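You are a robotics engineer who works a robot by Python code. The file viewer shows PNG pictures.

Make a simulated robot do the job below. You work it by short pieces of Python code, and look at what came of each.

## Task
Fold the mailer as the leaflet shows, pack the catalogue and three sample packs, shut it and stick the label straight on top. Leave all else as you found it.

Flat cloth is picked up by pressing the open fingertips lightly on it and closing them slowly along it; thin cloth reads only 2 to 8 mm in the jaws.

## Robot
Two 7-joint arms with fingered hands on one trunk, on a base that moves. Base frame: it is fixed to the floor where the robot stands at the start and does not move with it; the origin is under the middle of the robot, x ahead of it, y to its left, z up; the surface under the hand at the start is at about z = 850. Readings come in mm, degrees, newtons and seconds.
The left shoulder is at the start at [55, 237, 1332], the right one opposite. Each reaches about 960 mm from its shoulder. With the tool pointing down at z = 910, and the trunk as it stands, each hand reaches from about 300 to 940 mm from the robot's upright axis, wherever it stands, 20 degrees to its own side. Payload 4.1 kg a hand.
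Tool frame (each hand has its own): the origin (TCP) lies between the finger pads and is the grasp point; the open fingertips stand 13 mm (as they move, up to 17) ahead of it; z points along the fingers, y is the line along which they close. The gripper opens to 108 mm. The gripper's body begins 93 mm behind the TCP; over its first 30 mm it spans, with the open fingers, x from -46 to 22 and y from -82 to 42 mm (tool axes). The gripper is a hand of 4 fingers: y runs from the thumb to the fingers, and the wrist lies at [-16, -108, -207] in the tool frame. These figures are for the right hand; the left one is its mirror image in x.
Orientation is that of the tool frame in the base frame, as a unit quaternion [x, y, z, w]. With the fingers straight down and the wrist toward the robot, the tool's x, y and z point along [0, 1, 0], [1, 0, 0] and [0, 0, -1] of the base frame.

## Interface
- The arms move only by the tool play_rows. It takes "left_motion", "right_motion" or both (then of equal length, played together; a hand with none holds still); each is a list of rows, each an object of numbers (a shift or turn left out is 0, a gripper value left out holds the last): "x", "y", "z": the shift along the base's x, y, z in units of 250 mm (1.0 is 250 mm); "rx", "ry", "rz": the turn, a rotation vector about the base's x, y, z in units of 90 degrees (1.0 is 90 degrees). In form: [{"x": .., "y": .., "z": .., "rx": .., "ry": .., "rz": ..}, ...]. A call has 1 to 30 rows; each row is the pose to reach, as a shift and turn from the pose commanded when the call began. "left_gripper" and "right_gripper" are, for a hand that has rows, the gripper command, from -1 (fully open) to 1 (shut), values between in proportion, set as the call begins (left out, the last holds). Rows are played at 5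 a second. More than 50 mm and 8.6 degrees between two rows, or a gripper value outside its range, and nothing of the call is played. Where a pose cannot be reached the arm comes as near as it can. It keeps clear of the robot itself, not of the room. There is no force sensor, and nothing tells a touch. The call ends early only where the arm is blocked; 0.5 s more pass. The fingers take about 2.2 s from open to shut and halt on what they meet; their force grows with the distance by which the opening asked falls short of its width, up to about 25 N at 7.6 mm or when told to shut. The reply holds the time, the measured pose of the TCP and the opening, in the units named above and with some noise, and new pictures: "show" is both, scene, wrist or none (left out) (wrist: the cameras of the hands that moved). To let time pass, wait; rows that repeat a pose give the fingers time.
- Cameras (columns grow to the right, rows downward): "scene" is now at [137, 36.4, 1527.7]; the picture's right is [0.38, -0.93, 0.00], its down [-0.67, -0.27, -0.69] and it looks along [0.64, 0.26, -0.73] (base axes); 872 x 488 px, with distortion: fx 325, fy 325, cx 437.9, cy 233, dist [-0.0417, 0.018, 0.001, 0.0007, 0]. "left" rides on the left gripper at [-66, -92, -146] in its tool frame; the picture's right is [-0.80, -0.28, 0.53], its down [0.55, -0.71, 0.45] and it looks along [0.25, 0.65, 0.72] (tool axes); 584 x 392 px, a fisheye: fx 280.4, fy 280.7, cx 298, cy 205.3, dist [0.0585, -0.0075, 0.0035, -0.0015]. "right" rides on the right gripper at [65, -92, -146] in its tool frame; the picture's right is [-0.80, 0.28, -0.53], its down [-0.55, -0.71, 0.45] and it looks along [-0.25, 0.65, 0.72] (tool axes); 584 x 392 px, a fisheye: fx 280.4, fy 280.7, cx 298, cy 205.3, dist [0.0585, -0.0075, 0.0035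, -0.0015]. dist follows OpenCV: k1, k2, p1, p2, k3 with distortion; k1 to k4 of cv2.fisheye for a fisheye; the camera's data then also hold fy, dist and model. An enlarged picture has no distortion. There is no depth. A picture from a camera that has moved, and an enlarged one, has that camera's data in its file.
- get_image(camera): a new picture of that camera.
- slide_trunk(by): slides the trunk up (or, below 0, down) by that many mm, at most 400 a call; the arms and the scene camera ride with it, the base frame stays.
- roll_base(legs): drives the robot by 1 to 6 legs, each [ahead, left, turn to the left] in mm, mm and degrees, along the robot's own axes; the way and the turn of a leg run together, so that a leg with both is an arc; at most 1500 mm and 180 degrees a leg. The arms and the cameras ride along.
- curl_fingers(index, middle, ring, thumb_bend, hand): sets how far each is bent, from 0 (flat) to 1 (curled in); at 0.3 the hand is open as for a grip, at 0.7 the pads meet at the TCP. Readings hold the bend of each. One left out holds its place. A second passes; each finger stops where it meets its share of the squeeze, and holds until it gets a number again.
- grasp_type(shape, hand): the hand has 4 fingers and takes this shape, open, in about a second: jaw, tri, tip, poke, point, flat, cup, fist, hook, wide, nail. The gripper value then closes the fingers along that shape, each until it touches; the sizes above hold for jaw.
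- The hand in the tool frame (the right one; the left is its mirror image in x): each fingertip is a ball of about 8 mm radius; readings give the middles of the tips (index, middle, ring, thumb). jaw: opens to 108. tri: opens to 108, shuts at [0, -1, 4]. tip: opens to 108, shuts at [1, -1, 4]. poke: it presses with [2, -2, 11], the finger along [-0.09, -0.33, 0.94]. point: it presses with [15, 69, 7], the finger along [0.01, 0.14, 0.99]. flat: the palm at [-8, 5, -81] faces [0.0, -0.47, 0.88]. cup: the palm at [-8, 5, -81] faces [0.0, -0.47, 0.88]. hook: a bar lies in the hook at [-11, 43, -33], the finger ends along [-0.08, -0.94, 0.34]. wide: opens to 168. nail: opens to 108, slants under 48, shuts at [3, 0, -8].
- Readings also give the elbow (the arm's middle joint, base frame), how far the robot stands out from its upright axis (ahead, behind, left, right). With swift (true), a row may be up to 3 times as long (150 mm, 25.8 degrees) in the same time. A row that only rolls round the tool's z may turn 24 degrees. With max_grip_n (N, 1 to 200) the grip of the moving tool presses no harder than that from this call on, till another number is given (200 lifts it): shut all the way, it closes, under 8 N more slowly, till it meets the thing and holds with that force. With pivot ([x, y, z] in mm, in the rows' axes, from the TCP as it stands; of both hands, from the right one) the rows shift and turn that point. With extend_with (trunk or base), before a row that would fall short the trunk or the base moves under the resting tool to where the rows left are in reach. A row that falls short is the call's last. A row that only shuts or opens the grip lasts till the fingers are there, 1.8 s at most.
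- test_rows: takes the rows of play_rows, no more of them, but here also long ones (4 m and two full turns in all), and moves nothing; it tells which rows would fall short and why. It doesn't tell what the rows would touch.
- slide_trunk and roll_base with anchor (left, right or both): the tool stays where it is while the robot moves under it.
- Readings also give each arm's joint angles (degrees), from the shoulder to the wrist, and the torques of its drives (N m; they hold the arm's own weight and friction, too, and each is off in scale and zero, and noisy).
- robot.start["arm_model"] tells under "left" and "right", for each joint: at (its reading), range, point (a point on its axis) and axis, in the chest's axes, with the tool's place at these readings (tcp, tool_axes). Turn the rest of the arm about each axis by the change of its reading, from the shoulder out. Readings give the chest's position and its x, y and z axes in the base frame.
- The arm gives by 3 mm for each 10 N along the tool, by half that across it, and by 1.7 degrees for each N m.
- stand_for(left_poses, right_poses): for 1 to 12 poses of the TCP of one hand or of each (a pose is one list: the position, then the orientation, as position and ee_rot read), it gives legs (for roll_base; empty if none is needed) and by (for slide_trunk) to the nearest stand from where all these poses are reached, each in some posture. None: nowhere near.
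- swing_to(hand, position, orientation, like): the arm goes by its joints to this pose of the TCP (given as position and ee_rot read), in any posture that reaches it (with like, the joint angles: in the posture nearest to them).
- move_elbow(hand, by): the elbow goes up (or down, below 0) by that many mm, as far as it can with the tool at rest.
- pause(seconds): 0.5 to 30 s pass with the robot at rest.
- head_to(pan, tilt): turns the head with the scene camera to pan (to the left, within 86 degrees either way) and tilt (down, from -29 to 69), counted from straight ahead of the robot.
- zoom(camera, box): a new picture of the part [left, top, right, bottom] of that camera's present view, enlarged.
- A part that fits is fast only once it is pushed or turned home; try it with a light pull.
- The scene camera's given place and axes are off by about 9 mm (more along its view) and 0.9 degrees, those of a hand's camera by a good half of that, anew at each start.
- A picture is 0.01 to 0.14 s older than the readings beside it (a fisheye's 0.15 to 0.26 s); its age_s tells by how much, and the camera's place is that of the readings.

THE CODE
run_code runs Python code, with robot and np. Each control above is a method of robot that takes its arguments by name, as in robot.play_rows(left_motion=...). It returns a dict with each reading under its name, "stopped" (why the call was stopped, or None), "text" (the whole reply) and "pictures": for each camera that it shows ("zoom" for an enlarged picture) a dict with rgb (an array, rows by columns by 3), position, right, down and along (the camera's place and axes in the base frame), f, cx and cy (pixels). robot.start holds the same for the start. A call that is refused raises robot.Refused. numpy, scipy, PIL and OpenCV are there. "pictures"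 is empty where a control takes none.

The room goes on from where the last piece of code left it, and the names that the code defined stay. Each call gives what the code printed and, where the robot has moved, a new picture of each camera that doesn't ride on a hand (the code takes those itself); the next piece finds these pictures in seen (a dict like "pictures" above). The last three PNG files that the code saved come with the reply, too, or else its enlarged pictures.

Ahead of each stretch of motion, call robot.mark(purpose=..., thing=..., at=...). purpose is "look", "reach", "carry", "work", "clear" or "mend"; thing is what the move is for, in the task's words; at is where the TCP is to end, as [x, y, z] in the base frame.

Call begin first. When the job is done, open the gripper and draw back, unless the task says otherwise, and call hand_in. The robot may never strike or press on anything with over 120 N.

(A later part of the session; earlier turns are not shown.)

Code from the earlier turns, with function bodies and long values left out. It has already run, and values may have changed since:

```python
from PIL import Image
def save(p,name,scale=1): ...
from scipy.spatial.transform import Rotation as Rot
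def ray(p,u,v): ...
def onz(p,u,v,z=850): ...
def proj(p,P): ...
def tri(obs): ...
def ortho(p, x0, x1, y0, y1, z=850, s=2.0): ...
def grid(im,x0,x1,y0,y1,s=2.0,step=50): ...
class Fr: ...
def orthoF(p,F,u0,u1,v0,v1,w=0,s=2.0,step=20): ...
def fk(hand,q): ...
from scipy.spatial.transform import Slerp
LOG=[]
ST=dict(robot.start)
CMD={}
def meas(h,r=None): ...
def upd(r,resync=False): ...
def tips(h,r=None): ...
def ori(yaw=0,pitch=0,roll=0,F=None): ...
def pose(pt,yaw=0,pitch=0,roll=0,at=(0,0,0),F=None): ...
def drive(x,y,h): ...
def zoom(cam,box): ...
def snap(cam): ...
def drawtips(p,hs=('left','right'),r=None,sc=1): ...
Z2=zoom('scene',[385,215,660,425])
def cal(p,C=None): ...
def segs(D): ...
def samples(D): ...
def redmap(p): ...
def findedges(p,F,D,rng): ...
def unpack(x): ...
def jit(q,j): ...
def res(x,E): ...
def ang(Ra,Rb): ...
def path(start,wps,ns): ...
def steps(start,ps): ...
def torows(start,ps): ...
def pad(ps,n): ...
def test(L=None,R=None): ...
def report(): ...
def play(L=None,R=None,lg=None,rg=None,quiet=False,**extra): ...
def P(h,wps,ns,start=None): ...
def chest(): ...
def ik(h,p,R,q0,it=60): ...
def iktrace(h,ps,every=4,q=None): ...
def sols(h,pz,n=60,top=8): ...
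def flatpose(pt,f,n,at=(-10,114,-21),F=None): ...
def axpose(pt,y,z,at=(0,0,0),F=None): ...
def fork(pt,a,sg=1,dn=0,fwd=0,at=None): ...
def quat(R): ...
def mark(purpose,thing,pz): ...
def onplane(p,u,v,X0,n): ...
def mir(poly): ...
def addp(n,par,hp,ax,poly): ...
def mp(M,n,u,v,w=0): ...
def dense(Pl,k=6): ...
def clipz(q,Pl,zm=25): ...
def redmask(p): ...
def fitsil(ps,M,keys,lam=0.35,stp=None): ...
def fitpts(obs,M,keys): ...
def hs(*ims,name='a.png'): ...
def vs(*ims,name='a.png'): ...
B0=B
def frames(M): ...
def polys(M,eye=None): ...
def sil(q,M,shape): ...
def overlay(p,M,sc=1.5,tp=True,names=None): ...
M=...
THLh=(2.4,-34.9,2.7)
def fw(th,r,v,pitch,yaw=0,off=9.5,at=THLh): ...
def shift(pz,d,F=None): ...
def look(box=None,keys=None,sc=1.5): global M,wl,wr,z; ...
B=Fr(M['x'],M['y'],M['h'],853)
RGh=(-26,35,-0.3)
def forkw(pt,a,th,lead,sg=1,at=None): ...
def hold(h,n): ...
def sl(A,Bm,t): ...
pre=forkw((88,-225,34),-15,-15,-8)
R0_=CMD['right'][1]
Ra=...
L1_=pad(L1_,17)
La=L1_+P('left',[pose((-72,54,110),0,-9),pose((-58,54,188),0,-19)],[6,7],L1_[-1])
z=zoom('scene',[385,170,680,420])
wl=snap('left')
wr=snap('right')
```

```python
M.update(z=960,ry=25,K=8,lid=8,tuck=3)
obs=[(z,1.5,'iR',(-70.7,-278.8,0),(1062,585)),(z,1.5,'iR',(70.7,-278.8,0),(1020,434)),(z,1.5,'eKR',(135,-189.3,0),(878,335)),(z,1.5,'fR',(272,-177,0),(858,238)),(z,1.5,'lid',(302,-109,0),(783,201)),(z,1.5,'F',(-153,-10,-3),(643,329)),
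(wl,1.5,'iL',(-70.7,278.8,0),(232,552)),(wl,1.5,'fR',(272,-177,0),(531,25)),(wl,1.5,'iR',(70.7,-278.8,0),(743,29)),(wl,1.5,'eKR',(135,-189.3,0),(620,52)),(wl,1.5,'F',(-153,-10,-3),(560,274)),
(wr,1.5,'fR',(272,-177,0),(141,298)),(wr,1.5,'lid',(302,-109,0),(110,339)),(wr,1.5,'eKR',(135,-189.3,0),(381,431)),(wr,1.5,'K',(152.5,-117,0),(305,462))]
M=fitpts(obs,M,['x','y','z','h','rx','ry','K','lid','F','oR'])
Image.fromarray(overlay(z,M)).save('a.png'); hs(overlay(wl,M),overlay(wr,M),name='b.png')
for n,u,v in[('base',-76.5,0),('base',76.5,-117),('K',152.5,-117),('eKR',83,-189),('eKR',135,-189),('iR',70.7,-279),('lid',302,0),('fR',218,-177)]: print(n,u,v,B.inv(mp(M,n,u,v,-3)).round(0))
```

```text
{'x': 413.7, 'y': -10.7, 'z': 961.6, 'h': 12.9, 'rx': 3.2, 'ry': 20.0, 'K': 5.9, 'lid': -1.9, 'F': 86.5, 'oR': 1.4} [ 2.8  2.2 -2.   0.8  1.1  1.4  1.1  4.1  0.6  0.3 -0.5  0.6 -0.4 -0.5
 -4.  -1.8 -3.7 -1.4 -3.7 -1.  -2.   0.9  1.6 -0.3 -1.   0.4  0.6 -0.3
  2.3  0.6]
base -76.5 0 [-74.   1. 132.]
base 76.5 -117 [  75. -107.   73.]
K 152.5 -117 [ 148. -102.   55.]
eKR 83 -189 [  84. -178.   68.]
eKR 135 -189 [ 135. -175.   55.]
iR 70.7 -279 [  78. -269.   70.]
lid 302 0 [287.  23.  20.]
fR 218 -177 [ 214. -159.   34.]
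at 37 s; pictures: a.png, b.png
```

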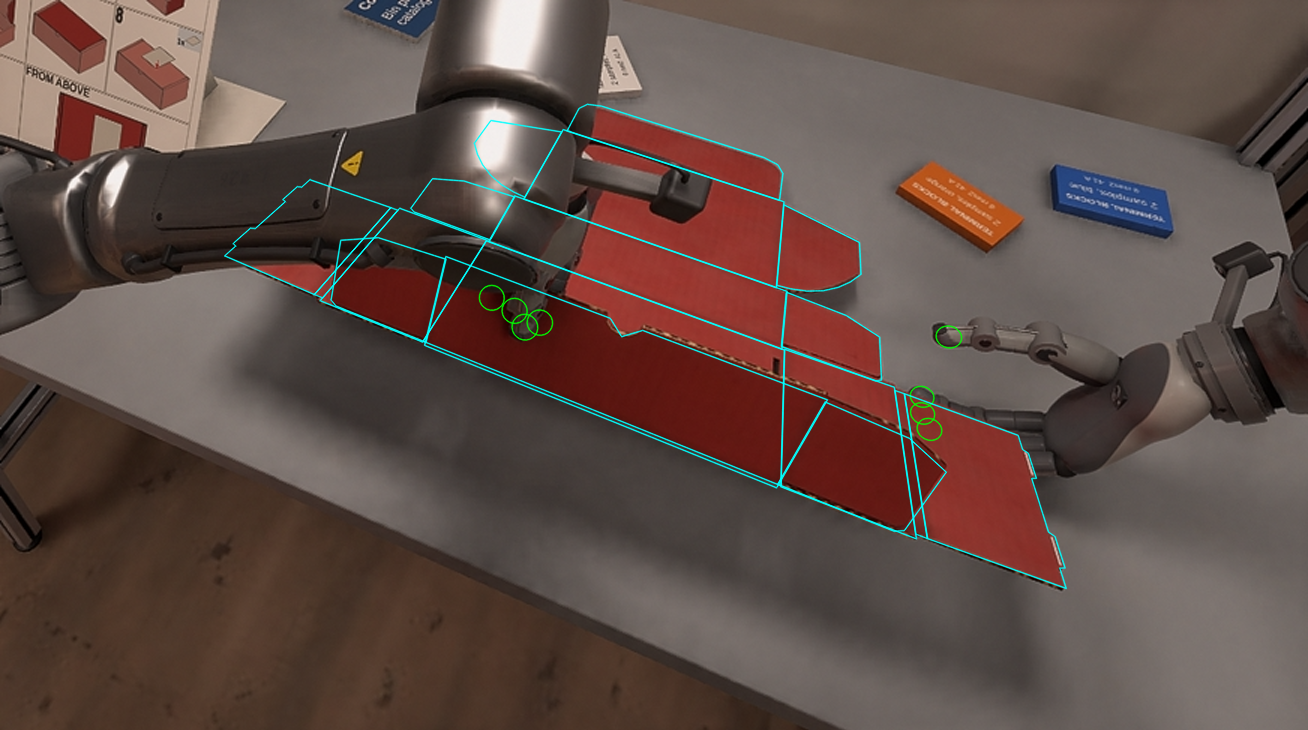

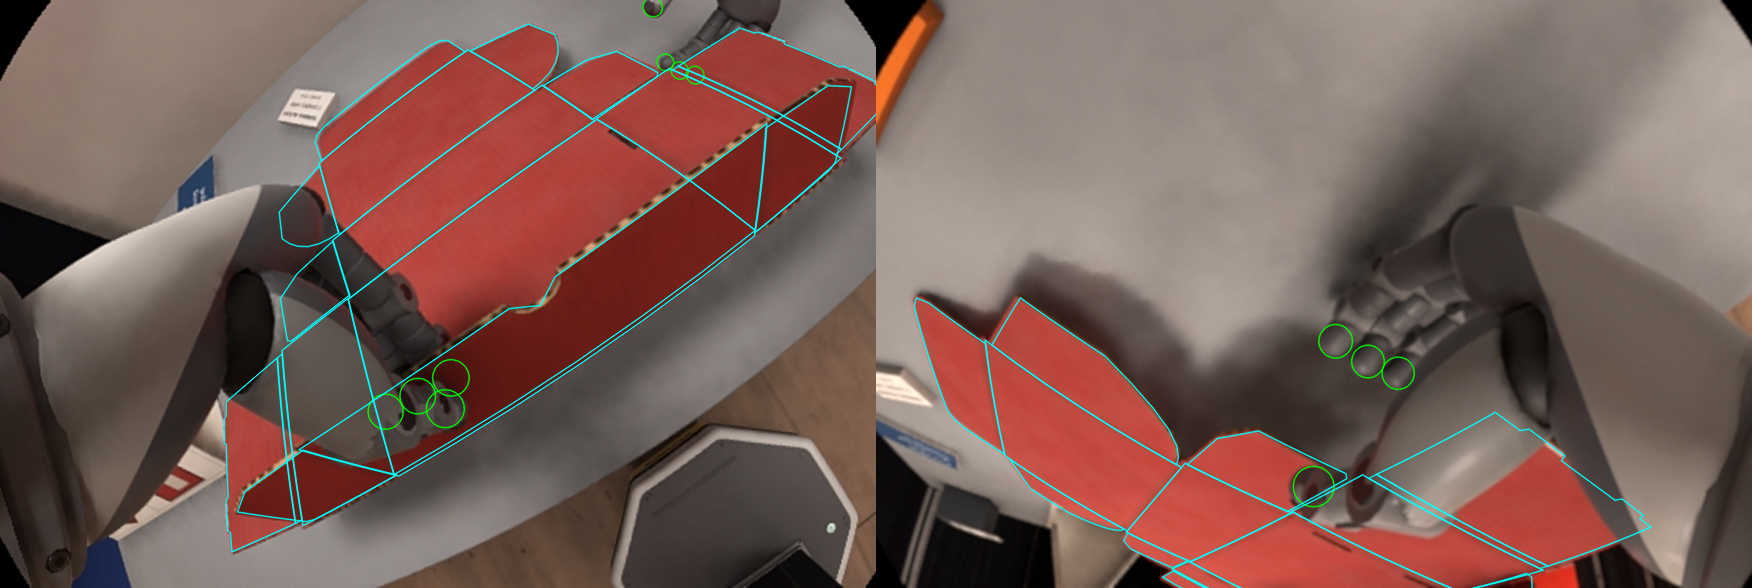

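```python
Bold=B
o=B0.P(-79,0,0); B=Fr(o[0],o[1],11.8,853)
print(B.inv(CMD['left'][0]),B.inv(tips('right')))
# pinch place on the wall (blank coordinates)
Rw,tw=frames(M)['F']; print('pinch on wall',(meas('left')[0]-tw)@Rw)
def kw_(th,r,v,a,lead,off=9.5):
    t=np.radians(th); return forkw((76.5+r*np.cos(t)+off*np.sin(t),v,-1.5+r*np.sin(t)-off*np.cos(t)),a,th,lead)
g=kw_(36,60,-106,18,-8); print(B.inv(g[0]+np.array([(9,34,4),(-10,35,4),RGh,(-33,57,-37),(9,57,-37),(-51,42,-85)])@g[1].T).round(0))
Ra=P('right',[forkw((152,-150,30),-8,-8,-8),forkw((135,-106,28),2,2,-8),g],[6,4,8])
La=P('left',[pose((-15,56,186),1,-19),pose((-48,55,160),0,-16),pose((-82,54,54),0,-3)],[6,4,8])
test(La,Ra)
mark('work','mailer back wall',Ra[-1])
r=play(La,Ra)
z=zoom('scene',[360,200,680,440]); wl=snap('left'); wr=snap('right')
M.update(x=B.o[0],y=B.o[1],z=865,h=11.8,rx=0,ry=-8,K=5,lid=-10,tuck=0,F=88,oR=0)
Image.fromarray(overlay(z,M)).save('a.png'); hs(overlay(wl,M),overlay(wr,M),name='b.png')
```

```text
[ 38.71245775  61.9167444  188.        ] [[ 204.79709869 -220.28332144   24.94155114]
 [ 185.76589367 -219.8074869    29.64121247]
 [ 170.41054571 -223.78443747   33.70780236]
 [ 211.49969926 -212.08374525   93.66499762]]
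pinch on wall [-1.30312045e+02  5.74895674e+01 -1.04882962e-02]
[[ 164. -103.   37.]
 [ 146. -102.   31.]
 [ 131. -106.   26.]
 [ 128. -145.    7.]
 [ 167. -147.   20.]
 [ 102. -190.   21.]]
left 18 [17.3  2. ]
right 18 [15.7  2.8]
left hand would fall short: row 13 (row 13: joint 3, 4 at its end (1 is at the shoulder); short by 16.0 mm and 2.0 degrees; another posture of the arm reaches the last pose; with extend_with the robot looks for a place from which the rows are in reach)
left fingertips at the last pose, as now bent (base frame): [[238.0, -11.0, 901.0], [234.0, 7.0, 903.0], [230.0, 24.0, 906.0], [224.0, -6.0, 903.0]]
right fingertips at the last pose, as now bent (base frame): [[505.0, -109.0, 888.0], [488.0, -111.0, 883.0], [473.0, -118.0, 877.0], [473.0, -107.0, 950.0]]
t 42.0
left tcpB [-82.3  54.2  52.4] errB [-0.3  0.2 -1.6] ang 0.2 w 0.0 q [92.8, 19.7, -143.9, 141.5, 14.0, -83.3, 165.0] elbB [ 20. 227. 490.]
   tipsB [[-77.8, 46.2, 48.1], [-78.5, 64.1, 48.7], [-78.9, 80.4, 52.2], [-91.5, 52.8, 49.9]] bend [0.7, 0.71, 0.71, 0.69]
right tcpB [ 144.7 -103.2   67.5] errB [-0.1 -1.   0.4] ang 0.1 w 53.9 q [11.1, 22.3, -16.1, 108.7, 57.8, -73.1, 115.5] elbB [-246. -395.  130.]
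   tipsB [[163.5, -103.8, 37.8], [145.0, -103.3, 31.3], [129.9, -107.2, 26.3], [131.5, -95.3, 98.9]] bend [0.5, 0.5, 0.5, 0.49]
at 42 s; pictures: scene, a.png, b.png
```

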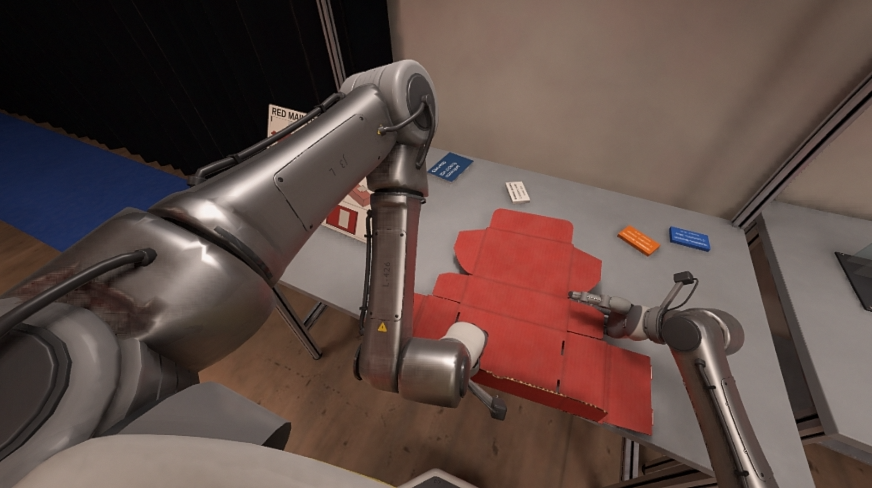

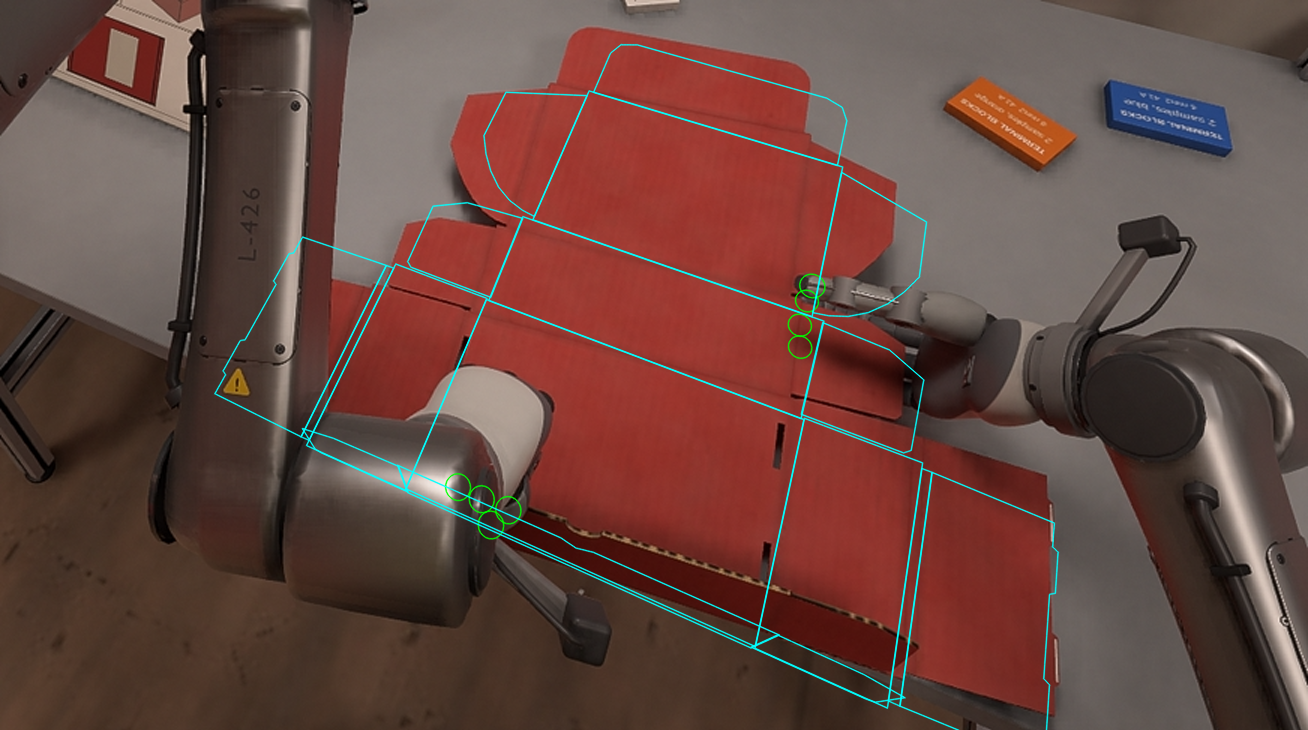

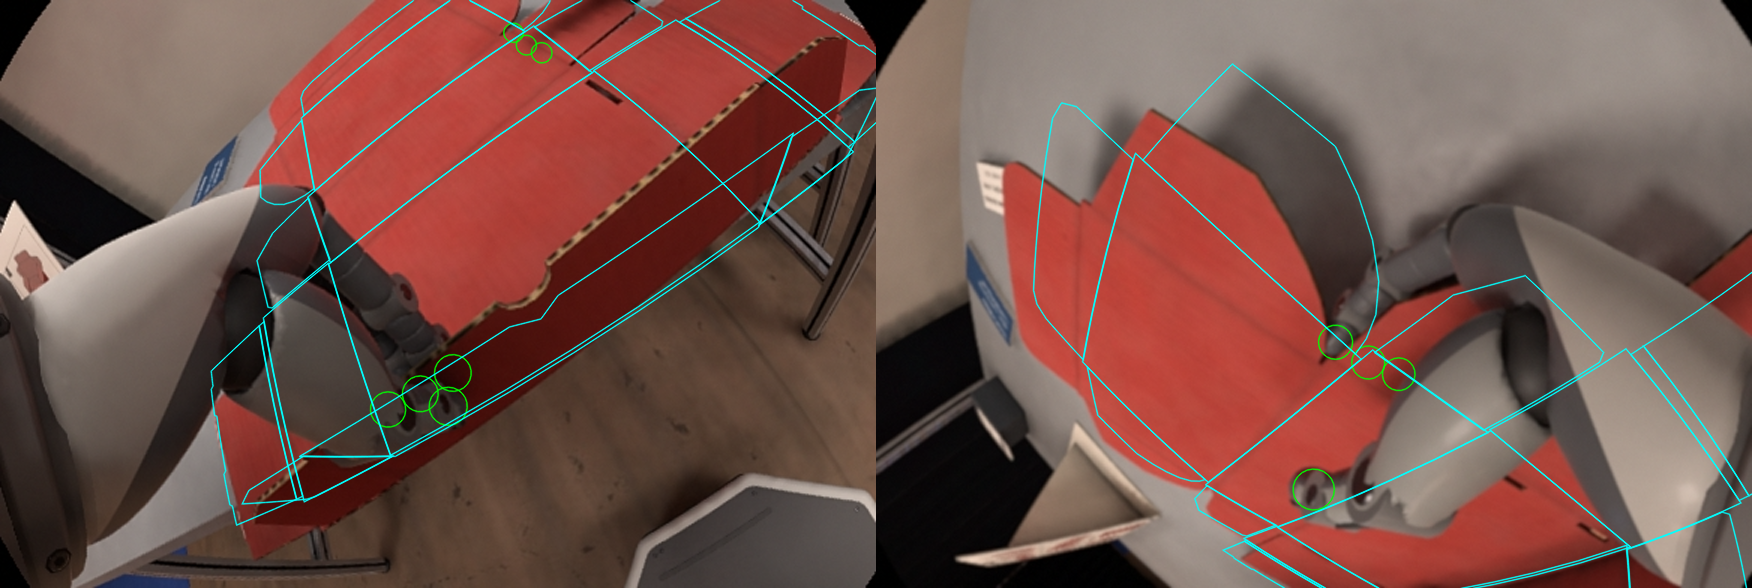

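```python
obs=[(z,1.5,'iR',(70.7,-278.8,0),(1047,475)),(z,1.5,'iR',(-70.7,-278.8,0),(1056,717)),(z,1.5,'fR',(272,-177,0),(896,183)),(z,1.5,'fL',(272,177,0),(467,96)),(z,1.5,'fL',(218,177,0),(451,145)),(z,1.5,'lid',(302,-109,0),(811,135)),(z,1.5,'lid',(302,109,0),(555,83)),(z,1.5,'F',(-153,-10,-3),(604,536)),(z,1.5,'eKL',(135,189.3,0),(406,224)),(z,1.5,'K',(79,-117,0),(794,395)),
(wl,1.5,'F',(-153,-10,-3),(551,266)),(wl,1.5,'iL',(-70.7,278.8,0),(252,557)),(wr,1.5,'fR',(272,-177,0),(276,111)),(wr,1.5,'lid',(302,-109,0),(208,201)),(wr,1.5,'K',(152.5,-117,0),(446,364))]
M=fitpts(obs,M,['x','y','z','h','rx','ry','K','lid','F','oR','oL'])
Image.fromarray(overlay(z,M)).save('a.png'); hs(overlay(wl,M),overlay(wr,M),name='b.png')
for n,u,v in[('base',-76.5,119),('base',-76.5,-119),('base',76.5,-117),('base',76.5,117),('K',152.5,-117),('eKR',83,-189),('iR',70.7,-279),('lid',302,0)]: print(n,u,v,B.inv(mp(M,n,u,v,-3)).round(0))
q=ST['left_joint angles']
for nm,pz in[('pinch',CMD['left']),('press',pose((-66,-25,8),0,0)),('wingL',pose((-70,265,-15),-60,48,at=THLh)),('earsL',fork((0,150,42),90,sg=-1,dn=20,at=(0,0,0))),('rollL',pose((0,118,25),-90,0))]:
    print(nm); sols('left',pz,top=3)
```

```text
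{'x': 323.0, 'y': -39.8, 'z': 866.4, 'h': 17.6, 'rx': -2.7, 'ry': -8.6, 'K': 4.8, 'lid': -5.9, 'F': 96.7, 'oR': -1.1, 'oL': 2.4} [ 0.1  0.  -0.3 -1.4  1.7 -0.3  1.9 -0.4  0.4 -0.9 -0.2 -0.1 -2.7  1.3
  0.1  0.3  1.5 -0.7 -1.4 -1.1 -0.2 -0.3  0.1  0.7 -0.7 -0.1  1.   0.8
  3.5  0.5]
base -76.5 119 [-87. 111.  -7.]
base -76.5 -119 [ -65. -125.    5.]
base 76.5 -117 [  85. -108.   27.]
base 76.5 117 [ 63. 125.  16.]
K 152.5 -117 [ 159. -100.   45.]
eKR 83 -189 [  98. -179.   32.]
iR 70.7 -279 [  95. -270.   31.]
lid 302 0 [295.  31.  59.]
pinch
  m 13 [-18.  -8. -43. 131. -31. -90.  19.] elb [-467.  130.  106.] wr [-179.   70.  266.]
  m 10 [  71.   34. -100.  134. -152.   93.  -61.] elb [-16. 335. 389.] wr [-179.   70.  266.]
  m 8 [   9.   24.  -66.  136.  -14. -103.   64.] elb [-314.  341.  119.] wr [-179.   70.  266.]
press
  m 25 [ -2.   6. -61. 118. -30. -90.  52.] elb [-385.  220.   89.] wr [-174.   -9.  215.]
  m 13 [  44.   25. -100.  125.    1. -102.  109.] elb [-115.  324.  216.] wr [-174.   -9.  215.]
  m 9 [  68.   20. -100.  120. -155.   94.  -61.] elb [-11. 254. 343.] wr [-174.   -9.  215.]
wingL
  m 51 [-15.  49. -27.  92. -27.  50.  52.] elb [-461.  482.  215.] wr [-161.  449.   71.]
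  m 41 [  4.  69. -66. 103.  22.  43.  12.] elb [-372.  558.  314.] wr [-161.  449.   71.]
  m 37 [-18.  40.  -1. 107. 125. -56. -92.] elb [-483.  446.  188.] wr [-161.  449.   71.]
earsL
  m 41 [ -1.  52. -47. 103. -13.  15. 123.] elb [-384.  498.  221.] wr [-108.  350.   98.]
  m 34 [  34.   66.  -83.   97. -130.  -27.  -96.] elb [-233.  540.  342.] wr [-108.  350.   98.]
  m 31 [  5.  59. -56. 113.  35.   8.  79.] elb [-357.  524.  255.] wr [-108.  350.   98.]
rollL
  m 45 [ 27.  47. -46.  99. -97.  62. 123.] elb [-210.  469.  245.] wr [ 16. 226. 232.]
  m 28 [  73.   56. -119.  104.  -41.   13.   95.] elb [-77. 459. 452.] wr [ 16. 226. 232.]
  m 23 [ 14.  33. -30. 121.  64. -84. -41.] elb [-270.  403.  161.] wr [ 16. 226. 232.]
at 42 s; pictures: a.png, b.png
```

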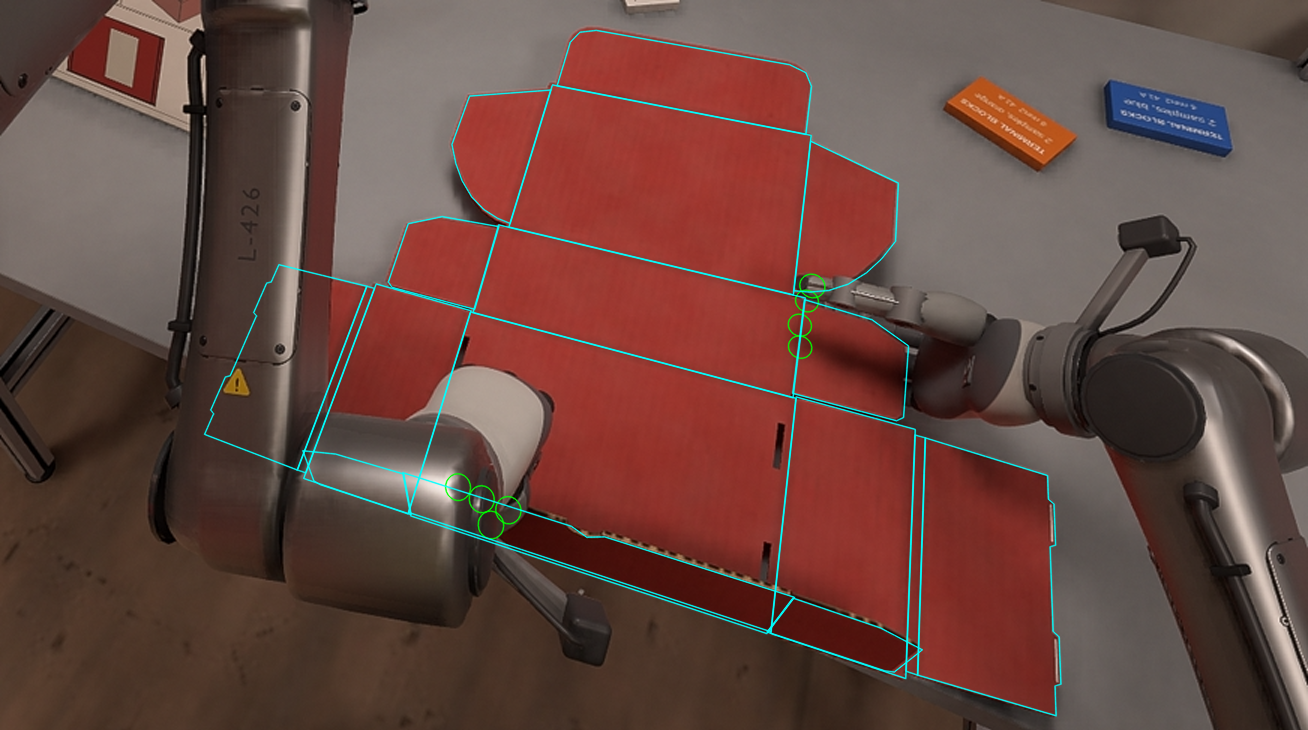

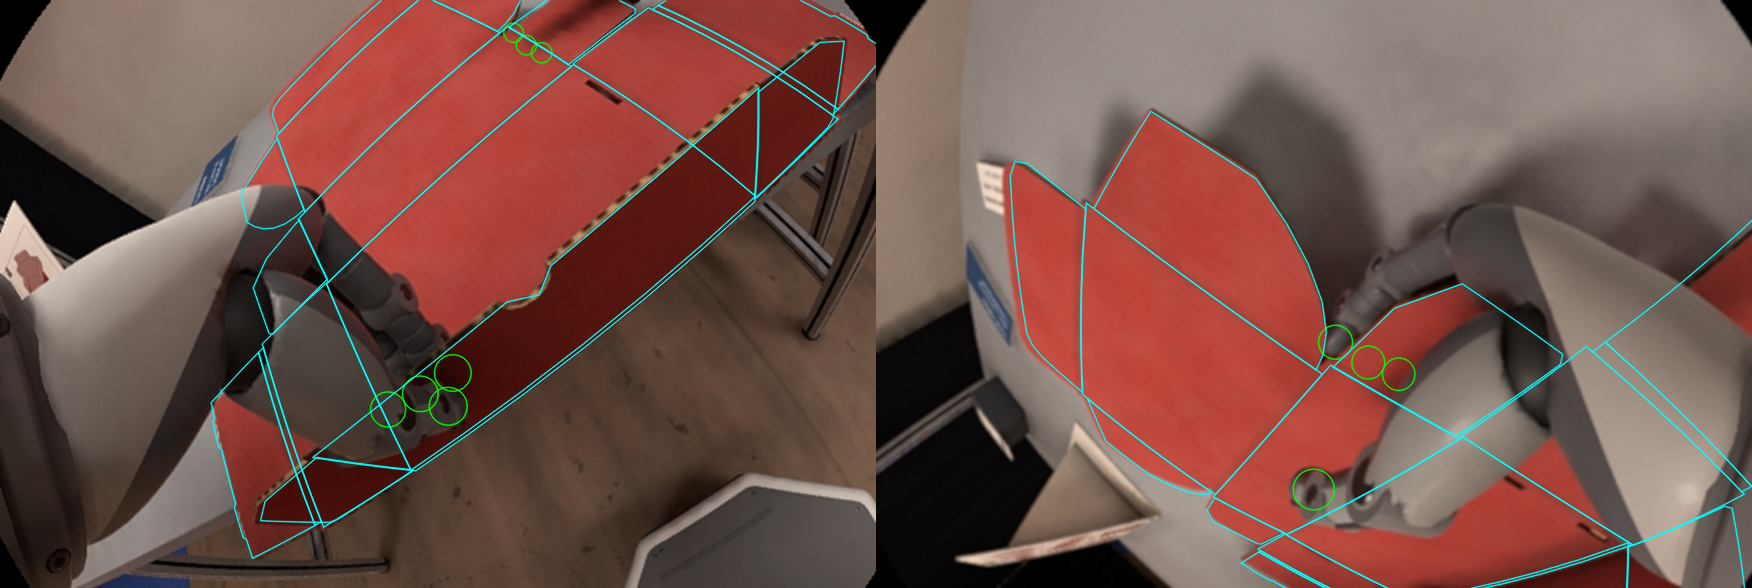

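```python
mark('mend','mailer',CMD['left'])
r=upd(robot.move_elbow(hand='left',by=-370)); print(r['stopped']); report()
def chk(L=None,R=None):
    kw={}; n=max(len(L or []),len(R or []))
    idx=list(range(n)) if n<=30 else sorted(set(np.linspace(0,n-1,30).round().astype(int)))
    for h,ps in(('left',L),('right',R)):
        if ps: ps=pad(ps,n); print(h,len(ps),np.round(steps(CMD[h],ps),1)); kw[h+'_motion']=torows(CMD[h],[ps[i] for i in idx])
    t=robot.test_rows(**kw)['text'].split('\n'); t=[l for l in t if 'fingertips at' not in l]; print('\n'.join(t)); return 'every row is in reach' in t[0] and 'short' not in ' '.join(t)
def go(L=None,R=None,**k):
    assert chk(L,R); return play(L,R,**k)
```

```text
None
left tcpB [-81.4  55.9  53. ] errB [ 0.6  1.9 -1. ] ang 0.4 w 0.0 q [10.2, 24.9, -67.8, 135.8, -14.0, -103.8, 66.4] elbB [-308.  346.  122.]
   tipsB [[-77.7, 46.1, 48.5], [-76.2, 65.9, 50.5], [-79.8, 83.3, 52.9], [-90.5, 55.1, 51.7]] bend [0.7, 0.71, 0.71, 0.68]
right tcpB [ 144.8 -103.    67.4] errB [-0.1 -0.8  0.3] ang 0.2 w 54.0 q [11.3, 22.3, -16.1, 108.3, 57.8, -73.0, 115.4] elbB [-246. -394.  127.]
   tipsB [[164.1, -103.4, 37.5], [144.9, -103.1, 31.2], [129.8, -107.0, 26.2], [131.7, -95.1, 98.9]] bend [0.5, 0.5, 0.5, 0.49]
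at 45 s; pictures: scene
```

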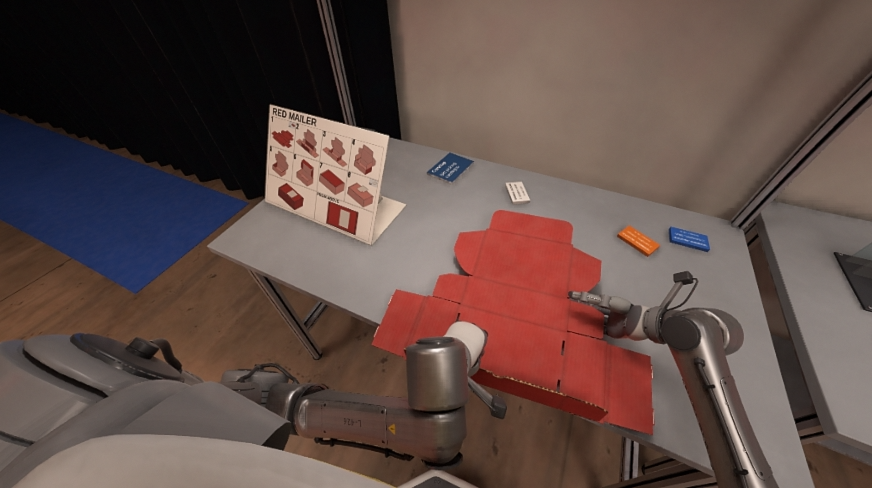

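```python
def rotabout(pz,c,deg,axis=(0,0,1)):
    Rm=Rot.from_rotvec(np.array(axis,float)*np.radians(deg)).as_matrix(); return (c+Rm@(pz[0]-c),Rm@pz[1])
La=P('left',[shift(rotabout(CMD['left'],B.o,-6.5),(1,0,2))],[5])
Ra=P('right',[shift(CMD['right'],(-2,-11,0))],[5])
mark('work','mailer',La[-1])
r=go(La,Ra)
z=zoom('scene',[360,200,680,440]); wl=snap('left'); wr=snap('right')
M['h']=12.5
M=fitsil([z,wr],M,['x','y','h','rx','ry','z','K','lid'],stp=(2,1))
Image.fromarray(overlay(z,M)).save('a.png'); hs(overlay(wl,M),overlay(wr,M),name='b.png')
for n,u,v in[('base',-76.5,119),('base',-76.5,-119),('base',76.5,-117),('base',76.5,117),('K',152.5,-117),('eKR',83,-189),('iR',70.7,-279),('lid',302,0)]: print(n,u,v,B.inv(mp(M,n,u,v,-3)).round(0))
# table edge from the first view
for u,v in[(0,200),(130,265),(640,462),(680,483)]: pass
Image.fromarray(orthoF(cal(Z2),B,-110,-10,-400,400,w=-3,s=1.6,step=20)).save('c.png')
```

```text
left 5 [3.  1.7]
right 5 [2.9 0. ]
every row is in reach
t 46.1
left tcpB [-75.8  65.4  55.6] errB [-1.4  2.4 -0.4] ang 0.2 w 0.0 q [11.3, 28.9, -66.4, 137.7, -9.4, -99.1, 62.4] elbB [-300.  371.  132.]
   tipsB [[-73.5, 56.3, 50.6], [-69.4, 74.6, 53.1], [-72.2, 92.5, 55.6], [-84.6, 66.0, 53.2]] bend [0.7, 0.71, 0.72, 0.68]
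right tcpB [ 142.2 -114.3   67.3] errB [-0.6 -1.1  0.2] ang 0.2 w 54.0 q [10.6, 23.3, -15.2, 108.8, 59.0, -73.3, 114.7] elbB [-249. -401.  129.]
   tipsB [[161.2, -116.4, 37.0], [142.4, -114.4, 31.1], [127.3, -118.3, 26.1], [129.1, -106.4, 98.8]] bend [0.5, 0.5, 0.5, 0.49]
{'x': 324.9, 'y': -35.8, 'h': 12.1, 'rx': -3.3, 'ry': -8.0, 'z': 866.2, 'K': 2.5, 'lid': -2.9} 0.2818
base -76.5 119 [-74. 123.  -7.]
base -76.5 -119 [ -74. -115.    6.]
base 76.5 -117 [  77. -112.   28.]
base 76.5 117 [ 78. 121.  14.]
K 152.5 -117 [ 152. -112.   42.]
eKR 83 -189 [  83. -184.   33.]
iR 70.7 -279 [  71. -274.   33.]
lid 302 0 [300.   6.  55.]
at 46 s; pictures: scene, a.png, b.png, c.png
```

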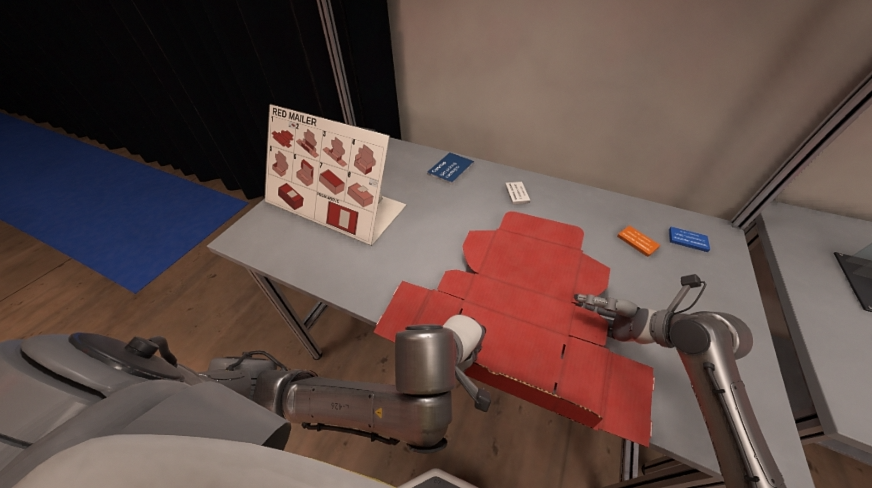

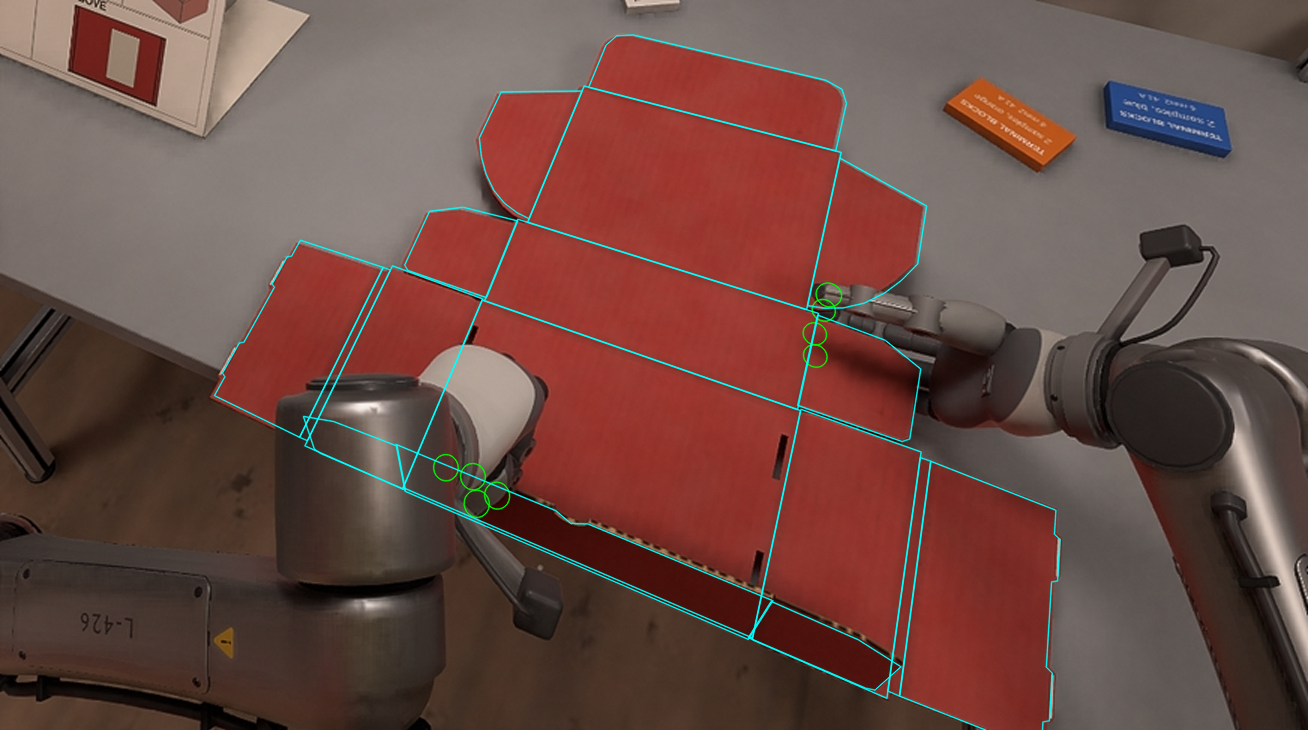

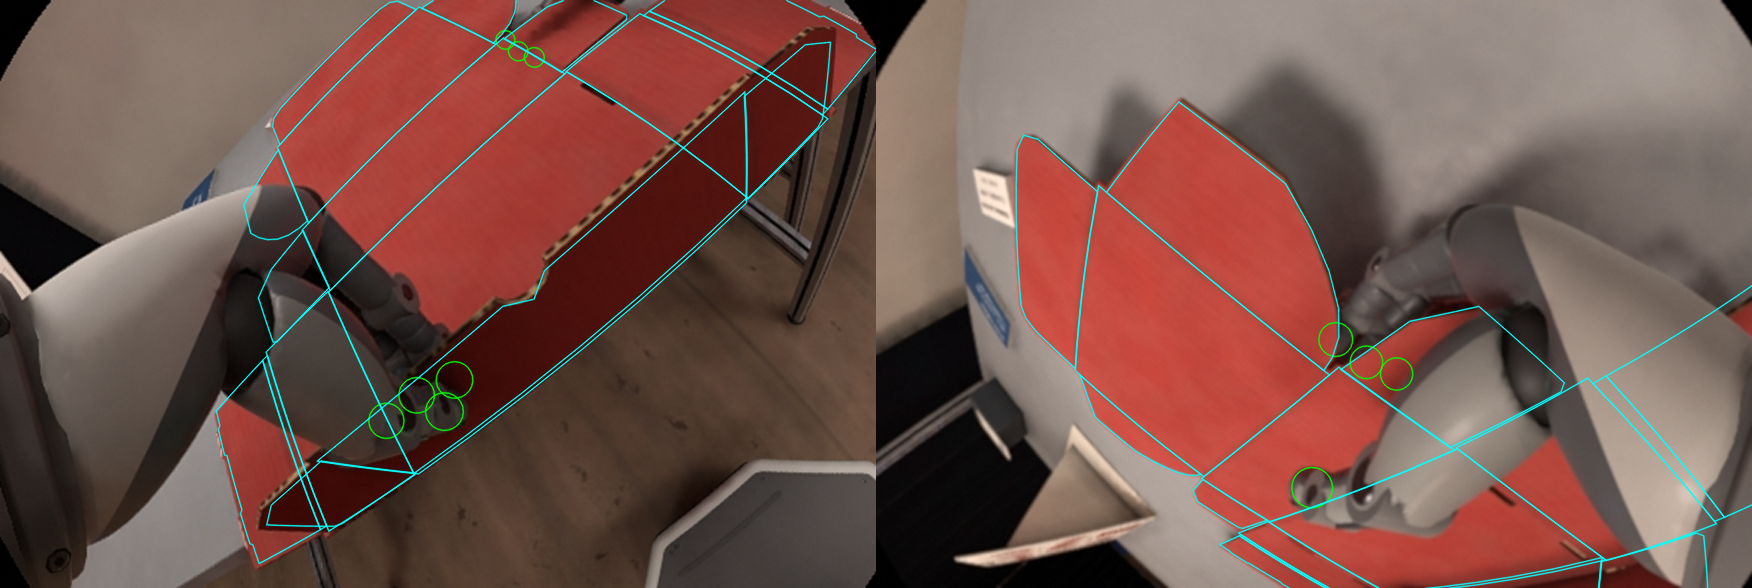

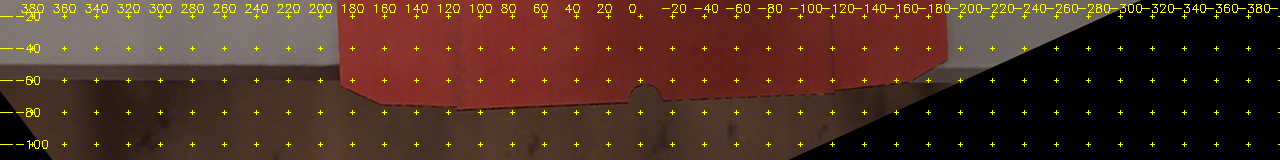

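```python
CMD['left']=shift(CMD['left'],(-1,2,-.4))
La=P('left',[pose((-77,60,56),-4,-1),pose((-72,10,54),0,0),pose((-65,-22,36),0,2),pose((-63,-24,18),0,2),pose((-63,-24,2),0,2)],[3,5,3,3,5])
Ra=hold('right',15)+P('right',[shift(CMD['right'],(3,8,1))],[4])
mark('work','mailer floor',La[-1])
r=go(La,Ra,lg=-1.0)
print(ST['left_joint torques'],ST['right_joint torques'])
z=zoom('scene',[360,200,680,450]); wl=snap('left'); wr=snap('right')
M.update(z=853,rx=0,ry=0,K=33,lid=-3,F=88,oR=0,oL=0)
M=fitsil([z,wr],M,['x','y','h','K','lid'],stp=(2,1))
Image.fromarray(overlay(z,M)).save('a.png'); hs(overlay(wl,M),overlay(wr,M),name='b.png')
```

```text
left 19 [15.   1.2]
right 19 [2.7 0. ]
every row is in reach
t 50.4
left tcpB [-60.7 -24.3   8.7] errB [ 2.3 -0.3  6.7] ang 2.1 w 104.3 q [11.9, 16.1, -74.8, 119.3, -24.8, -95.7, 72.4] elbB [-296.  291.  109.]
   tipsB [[0.1, -32.7, 9.2], [3.1, -13.0, 10.8], [1.1, 4.0, 13.4], [-121.8, -18.1, 2.1]] bend [0.31, 0.29, 0.3, 0.31]
right tcpB [ 145.7 -108.5   64.8] errB [-0.2 -3.3 -3.3] ang 0.2 w 54.0 q [11.3, 22.6, -15.8, 107.9, 58.2, -72.9, 114.6] elbB [-245. -397.  131.]
   tipsB [[165.0, -109.7, 34.9], [147.4, -108.1, 28.9], [130.4, -112.7, 21.0], [132.3, -100.5, 96.2]] bend [0.51, 0.49, 0.48, 0.49]
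[2.82, 0.35, 0.9, 1.54, 2.86, 0.19, -0.24] [23.92, 2.74, 6.52, 11.21, 1.5, 1.54, 0.15]
{'x': 327.2, 'y': -37.6, 'h': 11.2, 'K': 27.4, 'lid': -2.4} 0.2837
at 50 s; pictures: scene, a.png, b.png
```

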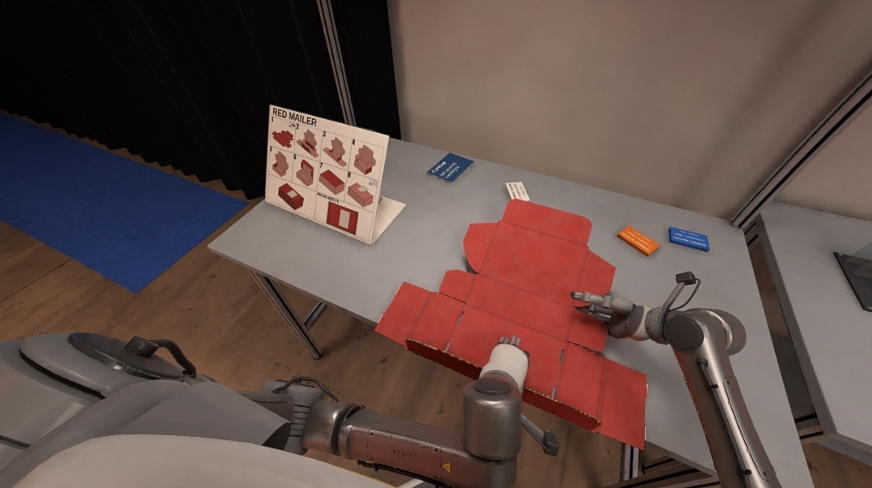

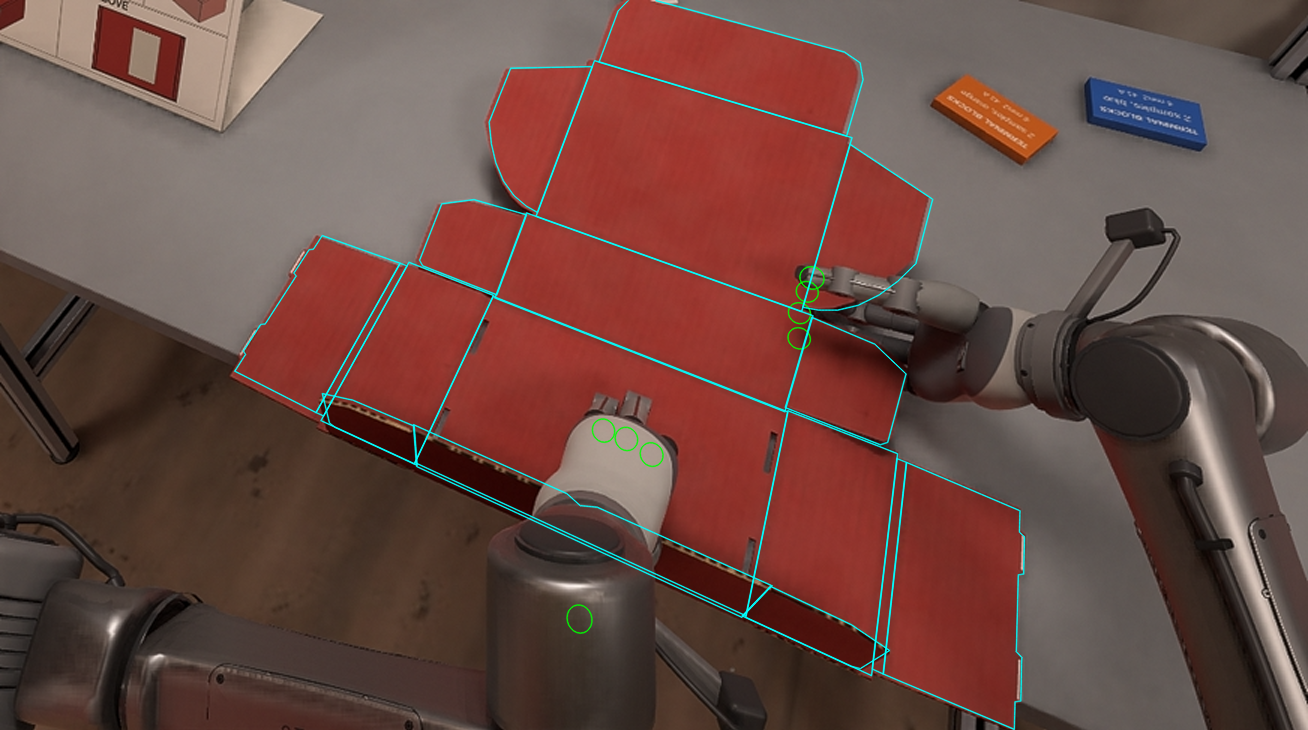

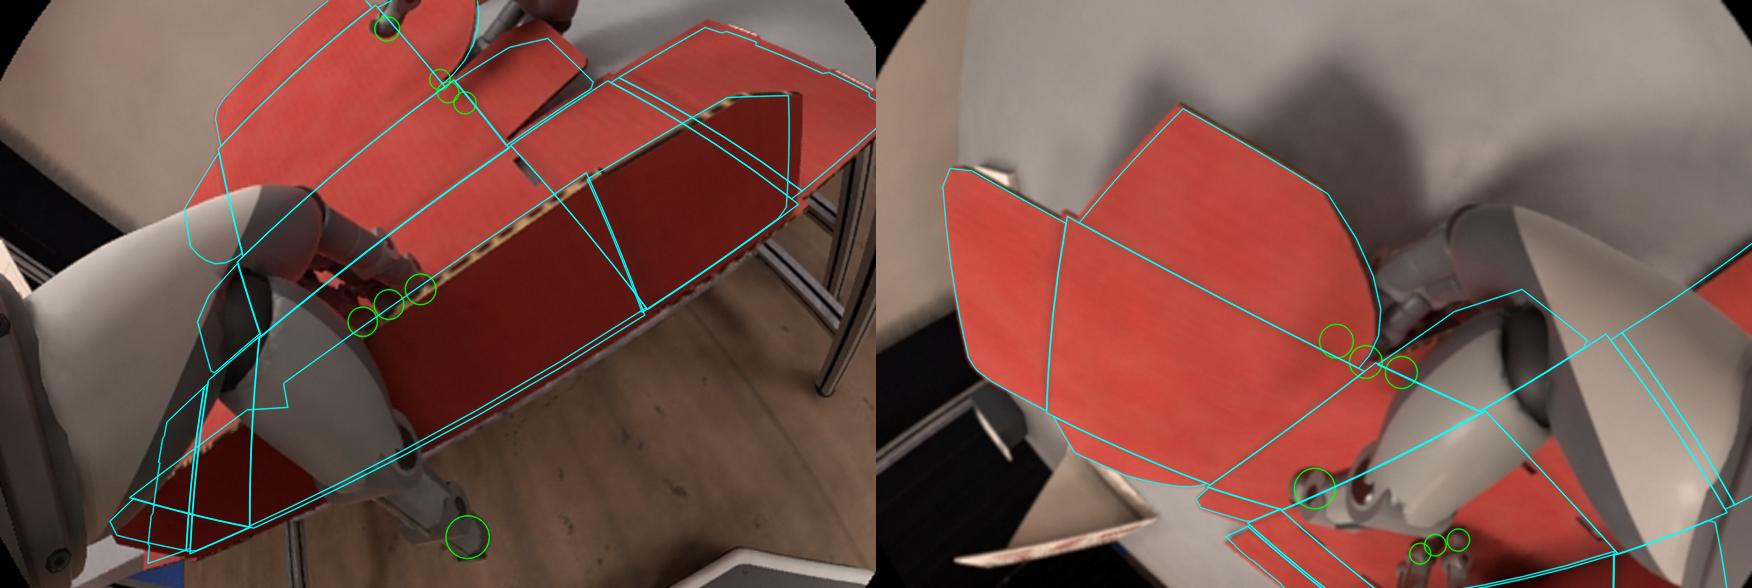

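```python
def force(h,r1,r0,at):
    q=r1[h+'_joint angles']; p,R,pts,axs=fk(h,q); A=np.array(r1['chest axes']).T
    X=p+R@np.array(at,float); Jm=np.cross(axs,X-pts)/1000
    dt=np.array(r1[h+'_joint torques'])-np.array(r0[h+'_joint torques'])
    w=1/np.array([1,1,.6,.6,.2,.2,.1]); F_=np.linalg.lstsq(Jm*w[:,None],-dt*w,rcond=None)[0]
    return ((A@F_)@B.R).round(1),dt.round(1),(Jm@F_+dt).round(1)
print(force('right',LOG[-1][1],LOG[-2][1],RGh))
for i,(k,r_) in enumerate(LOG): print(i,r_['left_joint angles'],r_['left_joint torques'])
print(force('left',LOG[2][1],LOG[3][1],THLh),force('left',LOG[4][1],LOG[5][1],THLh))
a=zoom('left',[240,0,520,200]); b=zoom('right',[280,140,470,330]); hs(overlay(a,M,1.4),overlay(b,M,1.4))
```

```text
(array([ 1.5, -6. , -3.9]), array([ 2.5, -3.7, -2.4,  3.6,  1.4,  0.6,  0. ]), array([ 0.2, -0. , -0.7,  0.8, -0.2, -0. , -0.1]))
0 [-15.1, 32.7, -54.1, 111.1, -88.6, -38.3, 103.0] [0.86, 4.02, 2.89, 8.57, -1.01, -0.38, -0.14]
1 [-13.6, 34.5, -55.4, 105.9, -97.9, -41.6, 115.0] [0.54, 4.55, 3.14, 8.36, -0.56, -0.5, -0.23]
2 [1.7, 14.5, -46.5, 122.7, -28.2, -77.1, 47.9] [8.83, -0.14, 3.93, 7.24, -1.72, 1.14, -0.1]
3 [-0.9, 17.8, -47.7, 127.0, -22.2, -79.1, 45.4] [7.12, 0.81, 3.72, 8.08, -2.03, 0.66, -0.15]
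4 [13.9, 13.6, -46.2, 114.9, -12.9, -83.1, 46.5] [12.76, -0.73, 4.42, 5.85, -1.01, 1.42, -0.04]
5 [5.5, 15.8, -50.0, 125.8, -16.7, -88.2, 46.1] [8.86, -0.7, 3.95, 7.23, -1.79, 0.5, -0.21]
6 [44.8, 31.5, -49.2, 132.7, 45.6, -115.1, 77.4] [17.86, 4.92, 10.27, 3.53, -1.76, 0.03, -0.19]
7 [92.8, 19.7, -143.9, 141.5, 14.0, -83.3, 165.0] [17.73, 5.81, 5.31, 4.13, -1.19, -0.61, -0.28]
8 [11.3, 28.9, -66.4, 137.7, -9.4, -99.1, 62.4] [7.32, 1.79, 4.63, 6.94, -1.85, 0.36, -0.23]
9 [11.9, 16.1, -74.8, 119.3, -24.8, -95.7, 72.4] [2.82, 0.35, 0.9, 1.54, 2.86, 0.19, -0.24]
(array([-4.3,  1.6,  2.6]), array([ 1.7, -1. ,  0.2, -0.8,  0.3,  0.5,  0. ]), array([ 0.9, -0.6,  0.1,  0.1,  0.1, -0. , -0.1])) (array([-6.7,  3.6,  5.1]), array([ 3.9, -0. ,  0.5, -1.4,  0.8,  0.9,  0.2]), array([ 3. ,  0.8,  0.7,  0.1,  0.4, -0.1, -0.1]))
at 50 s; pictures: a.png
```

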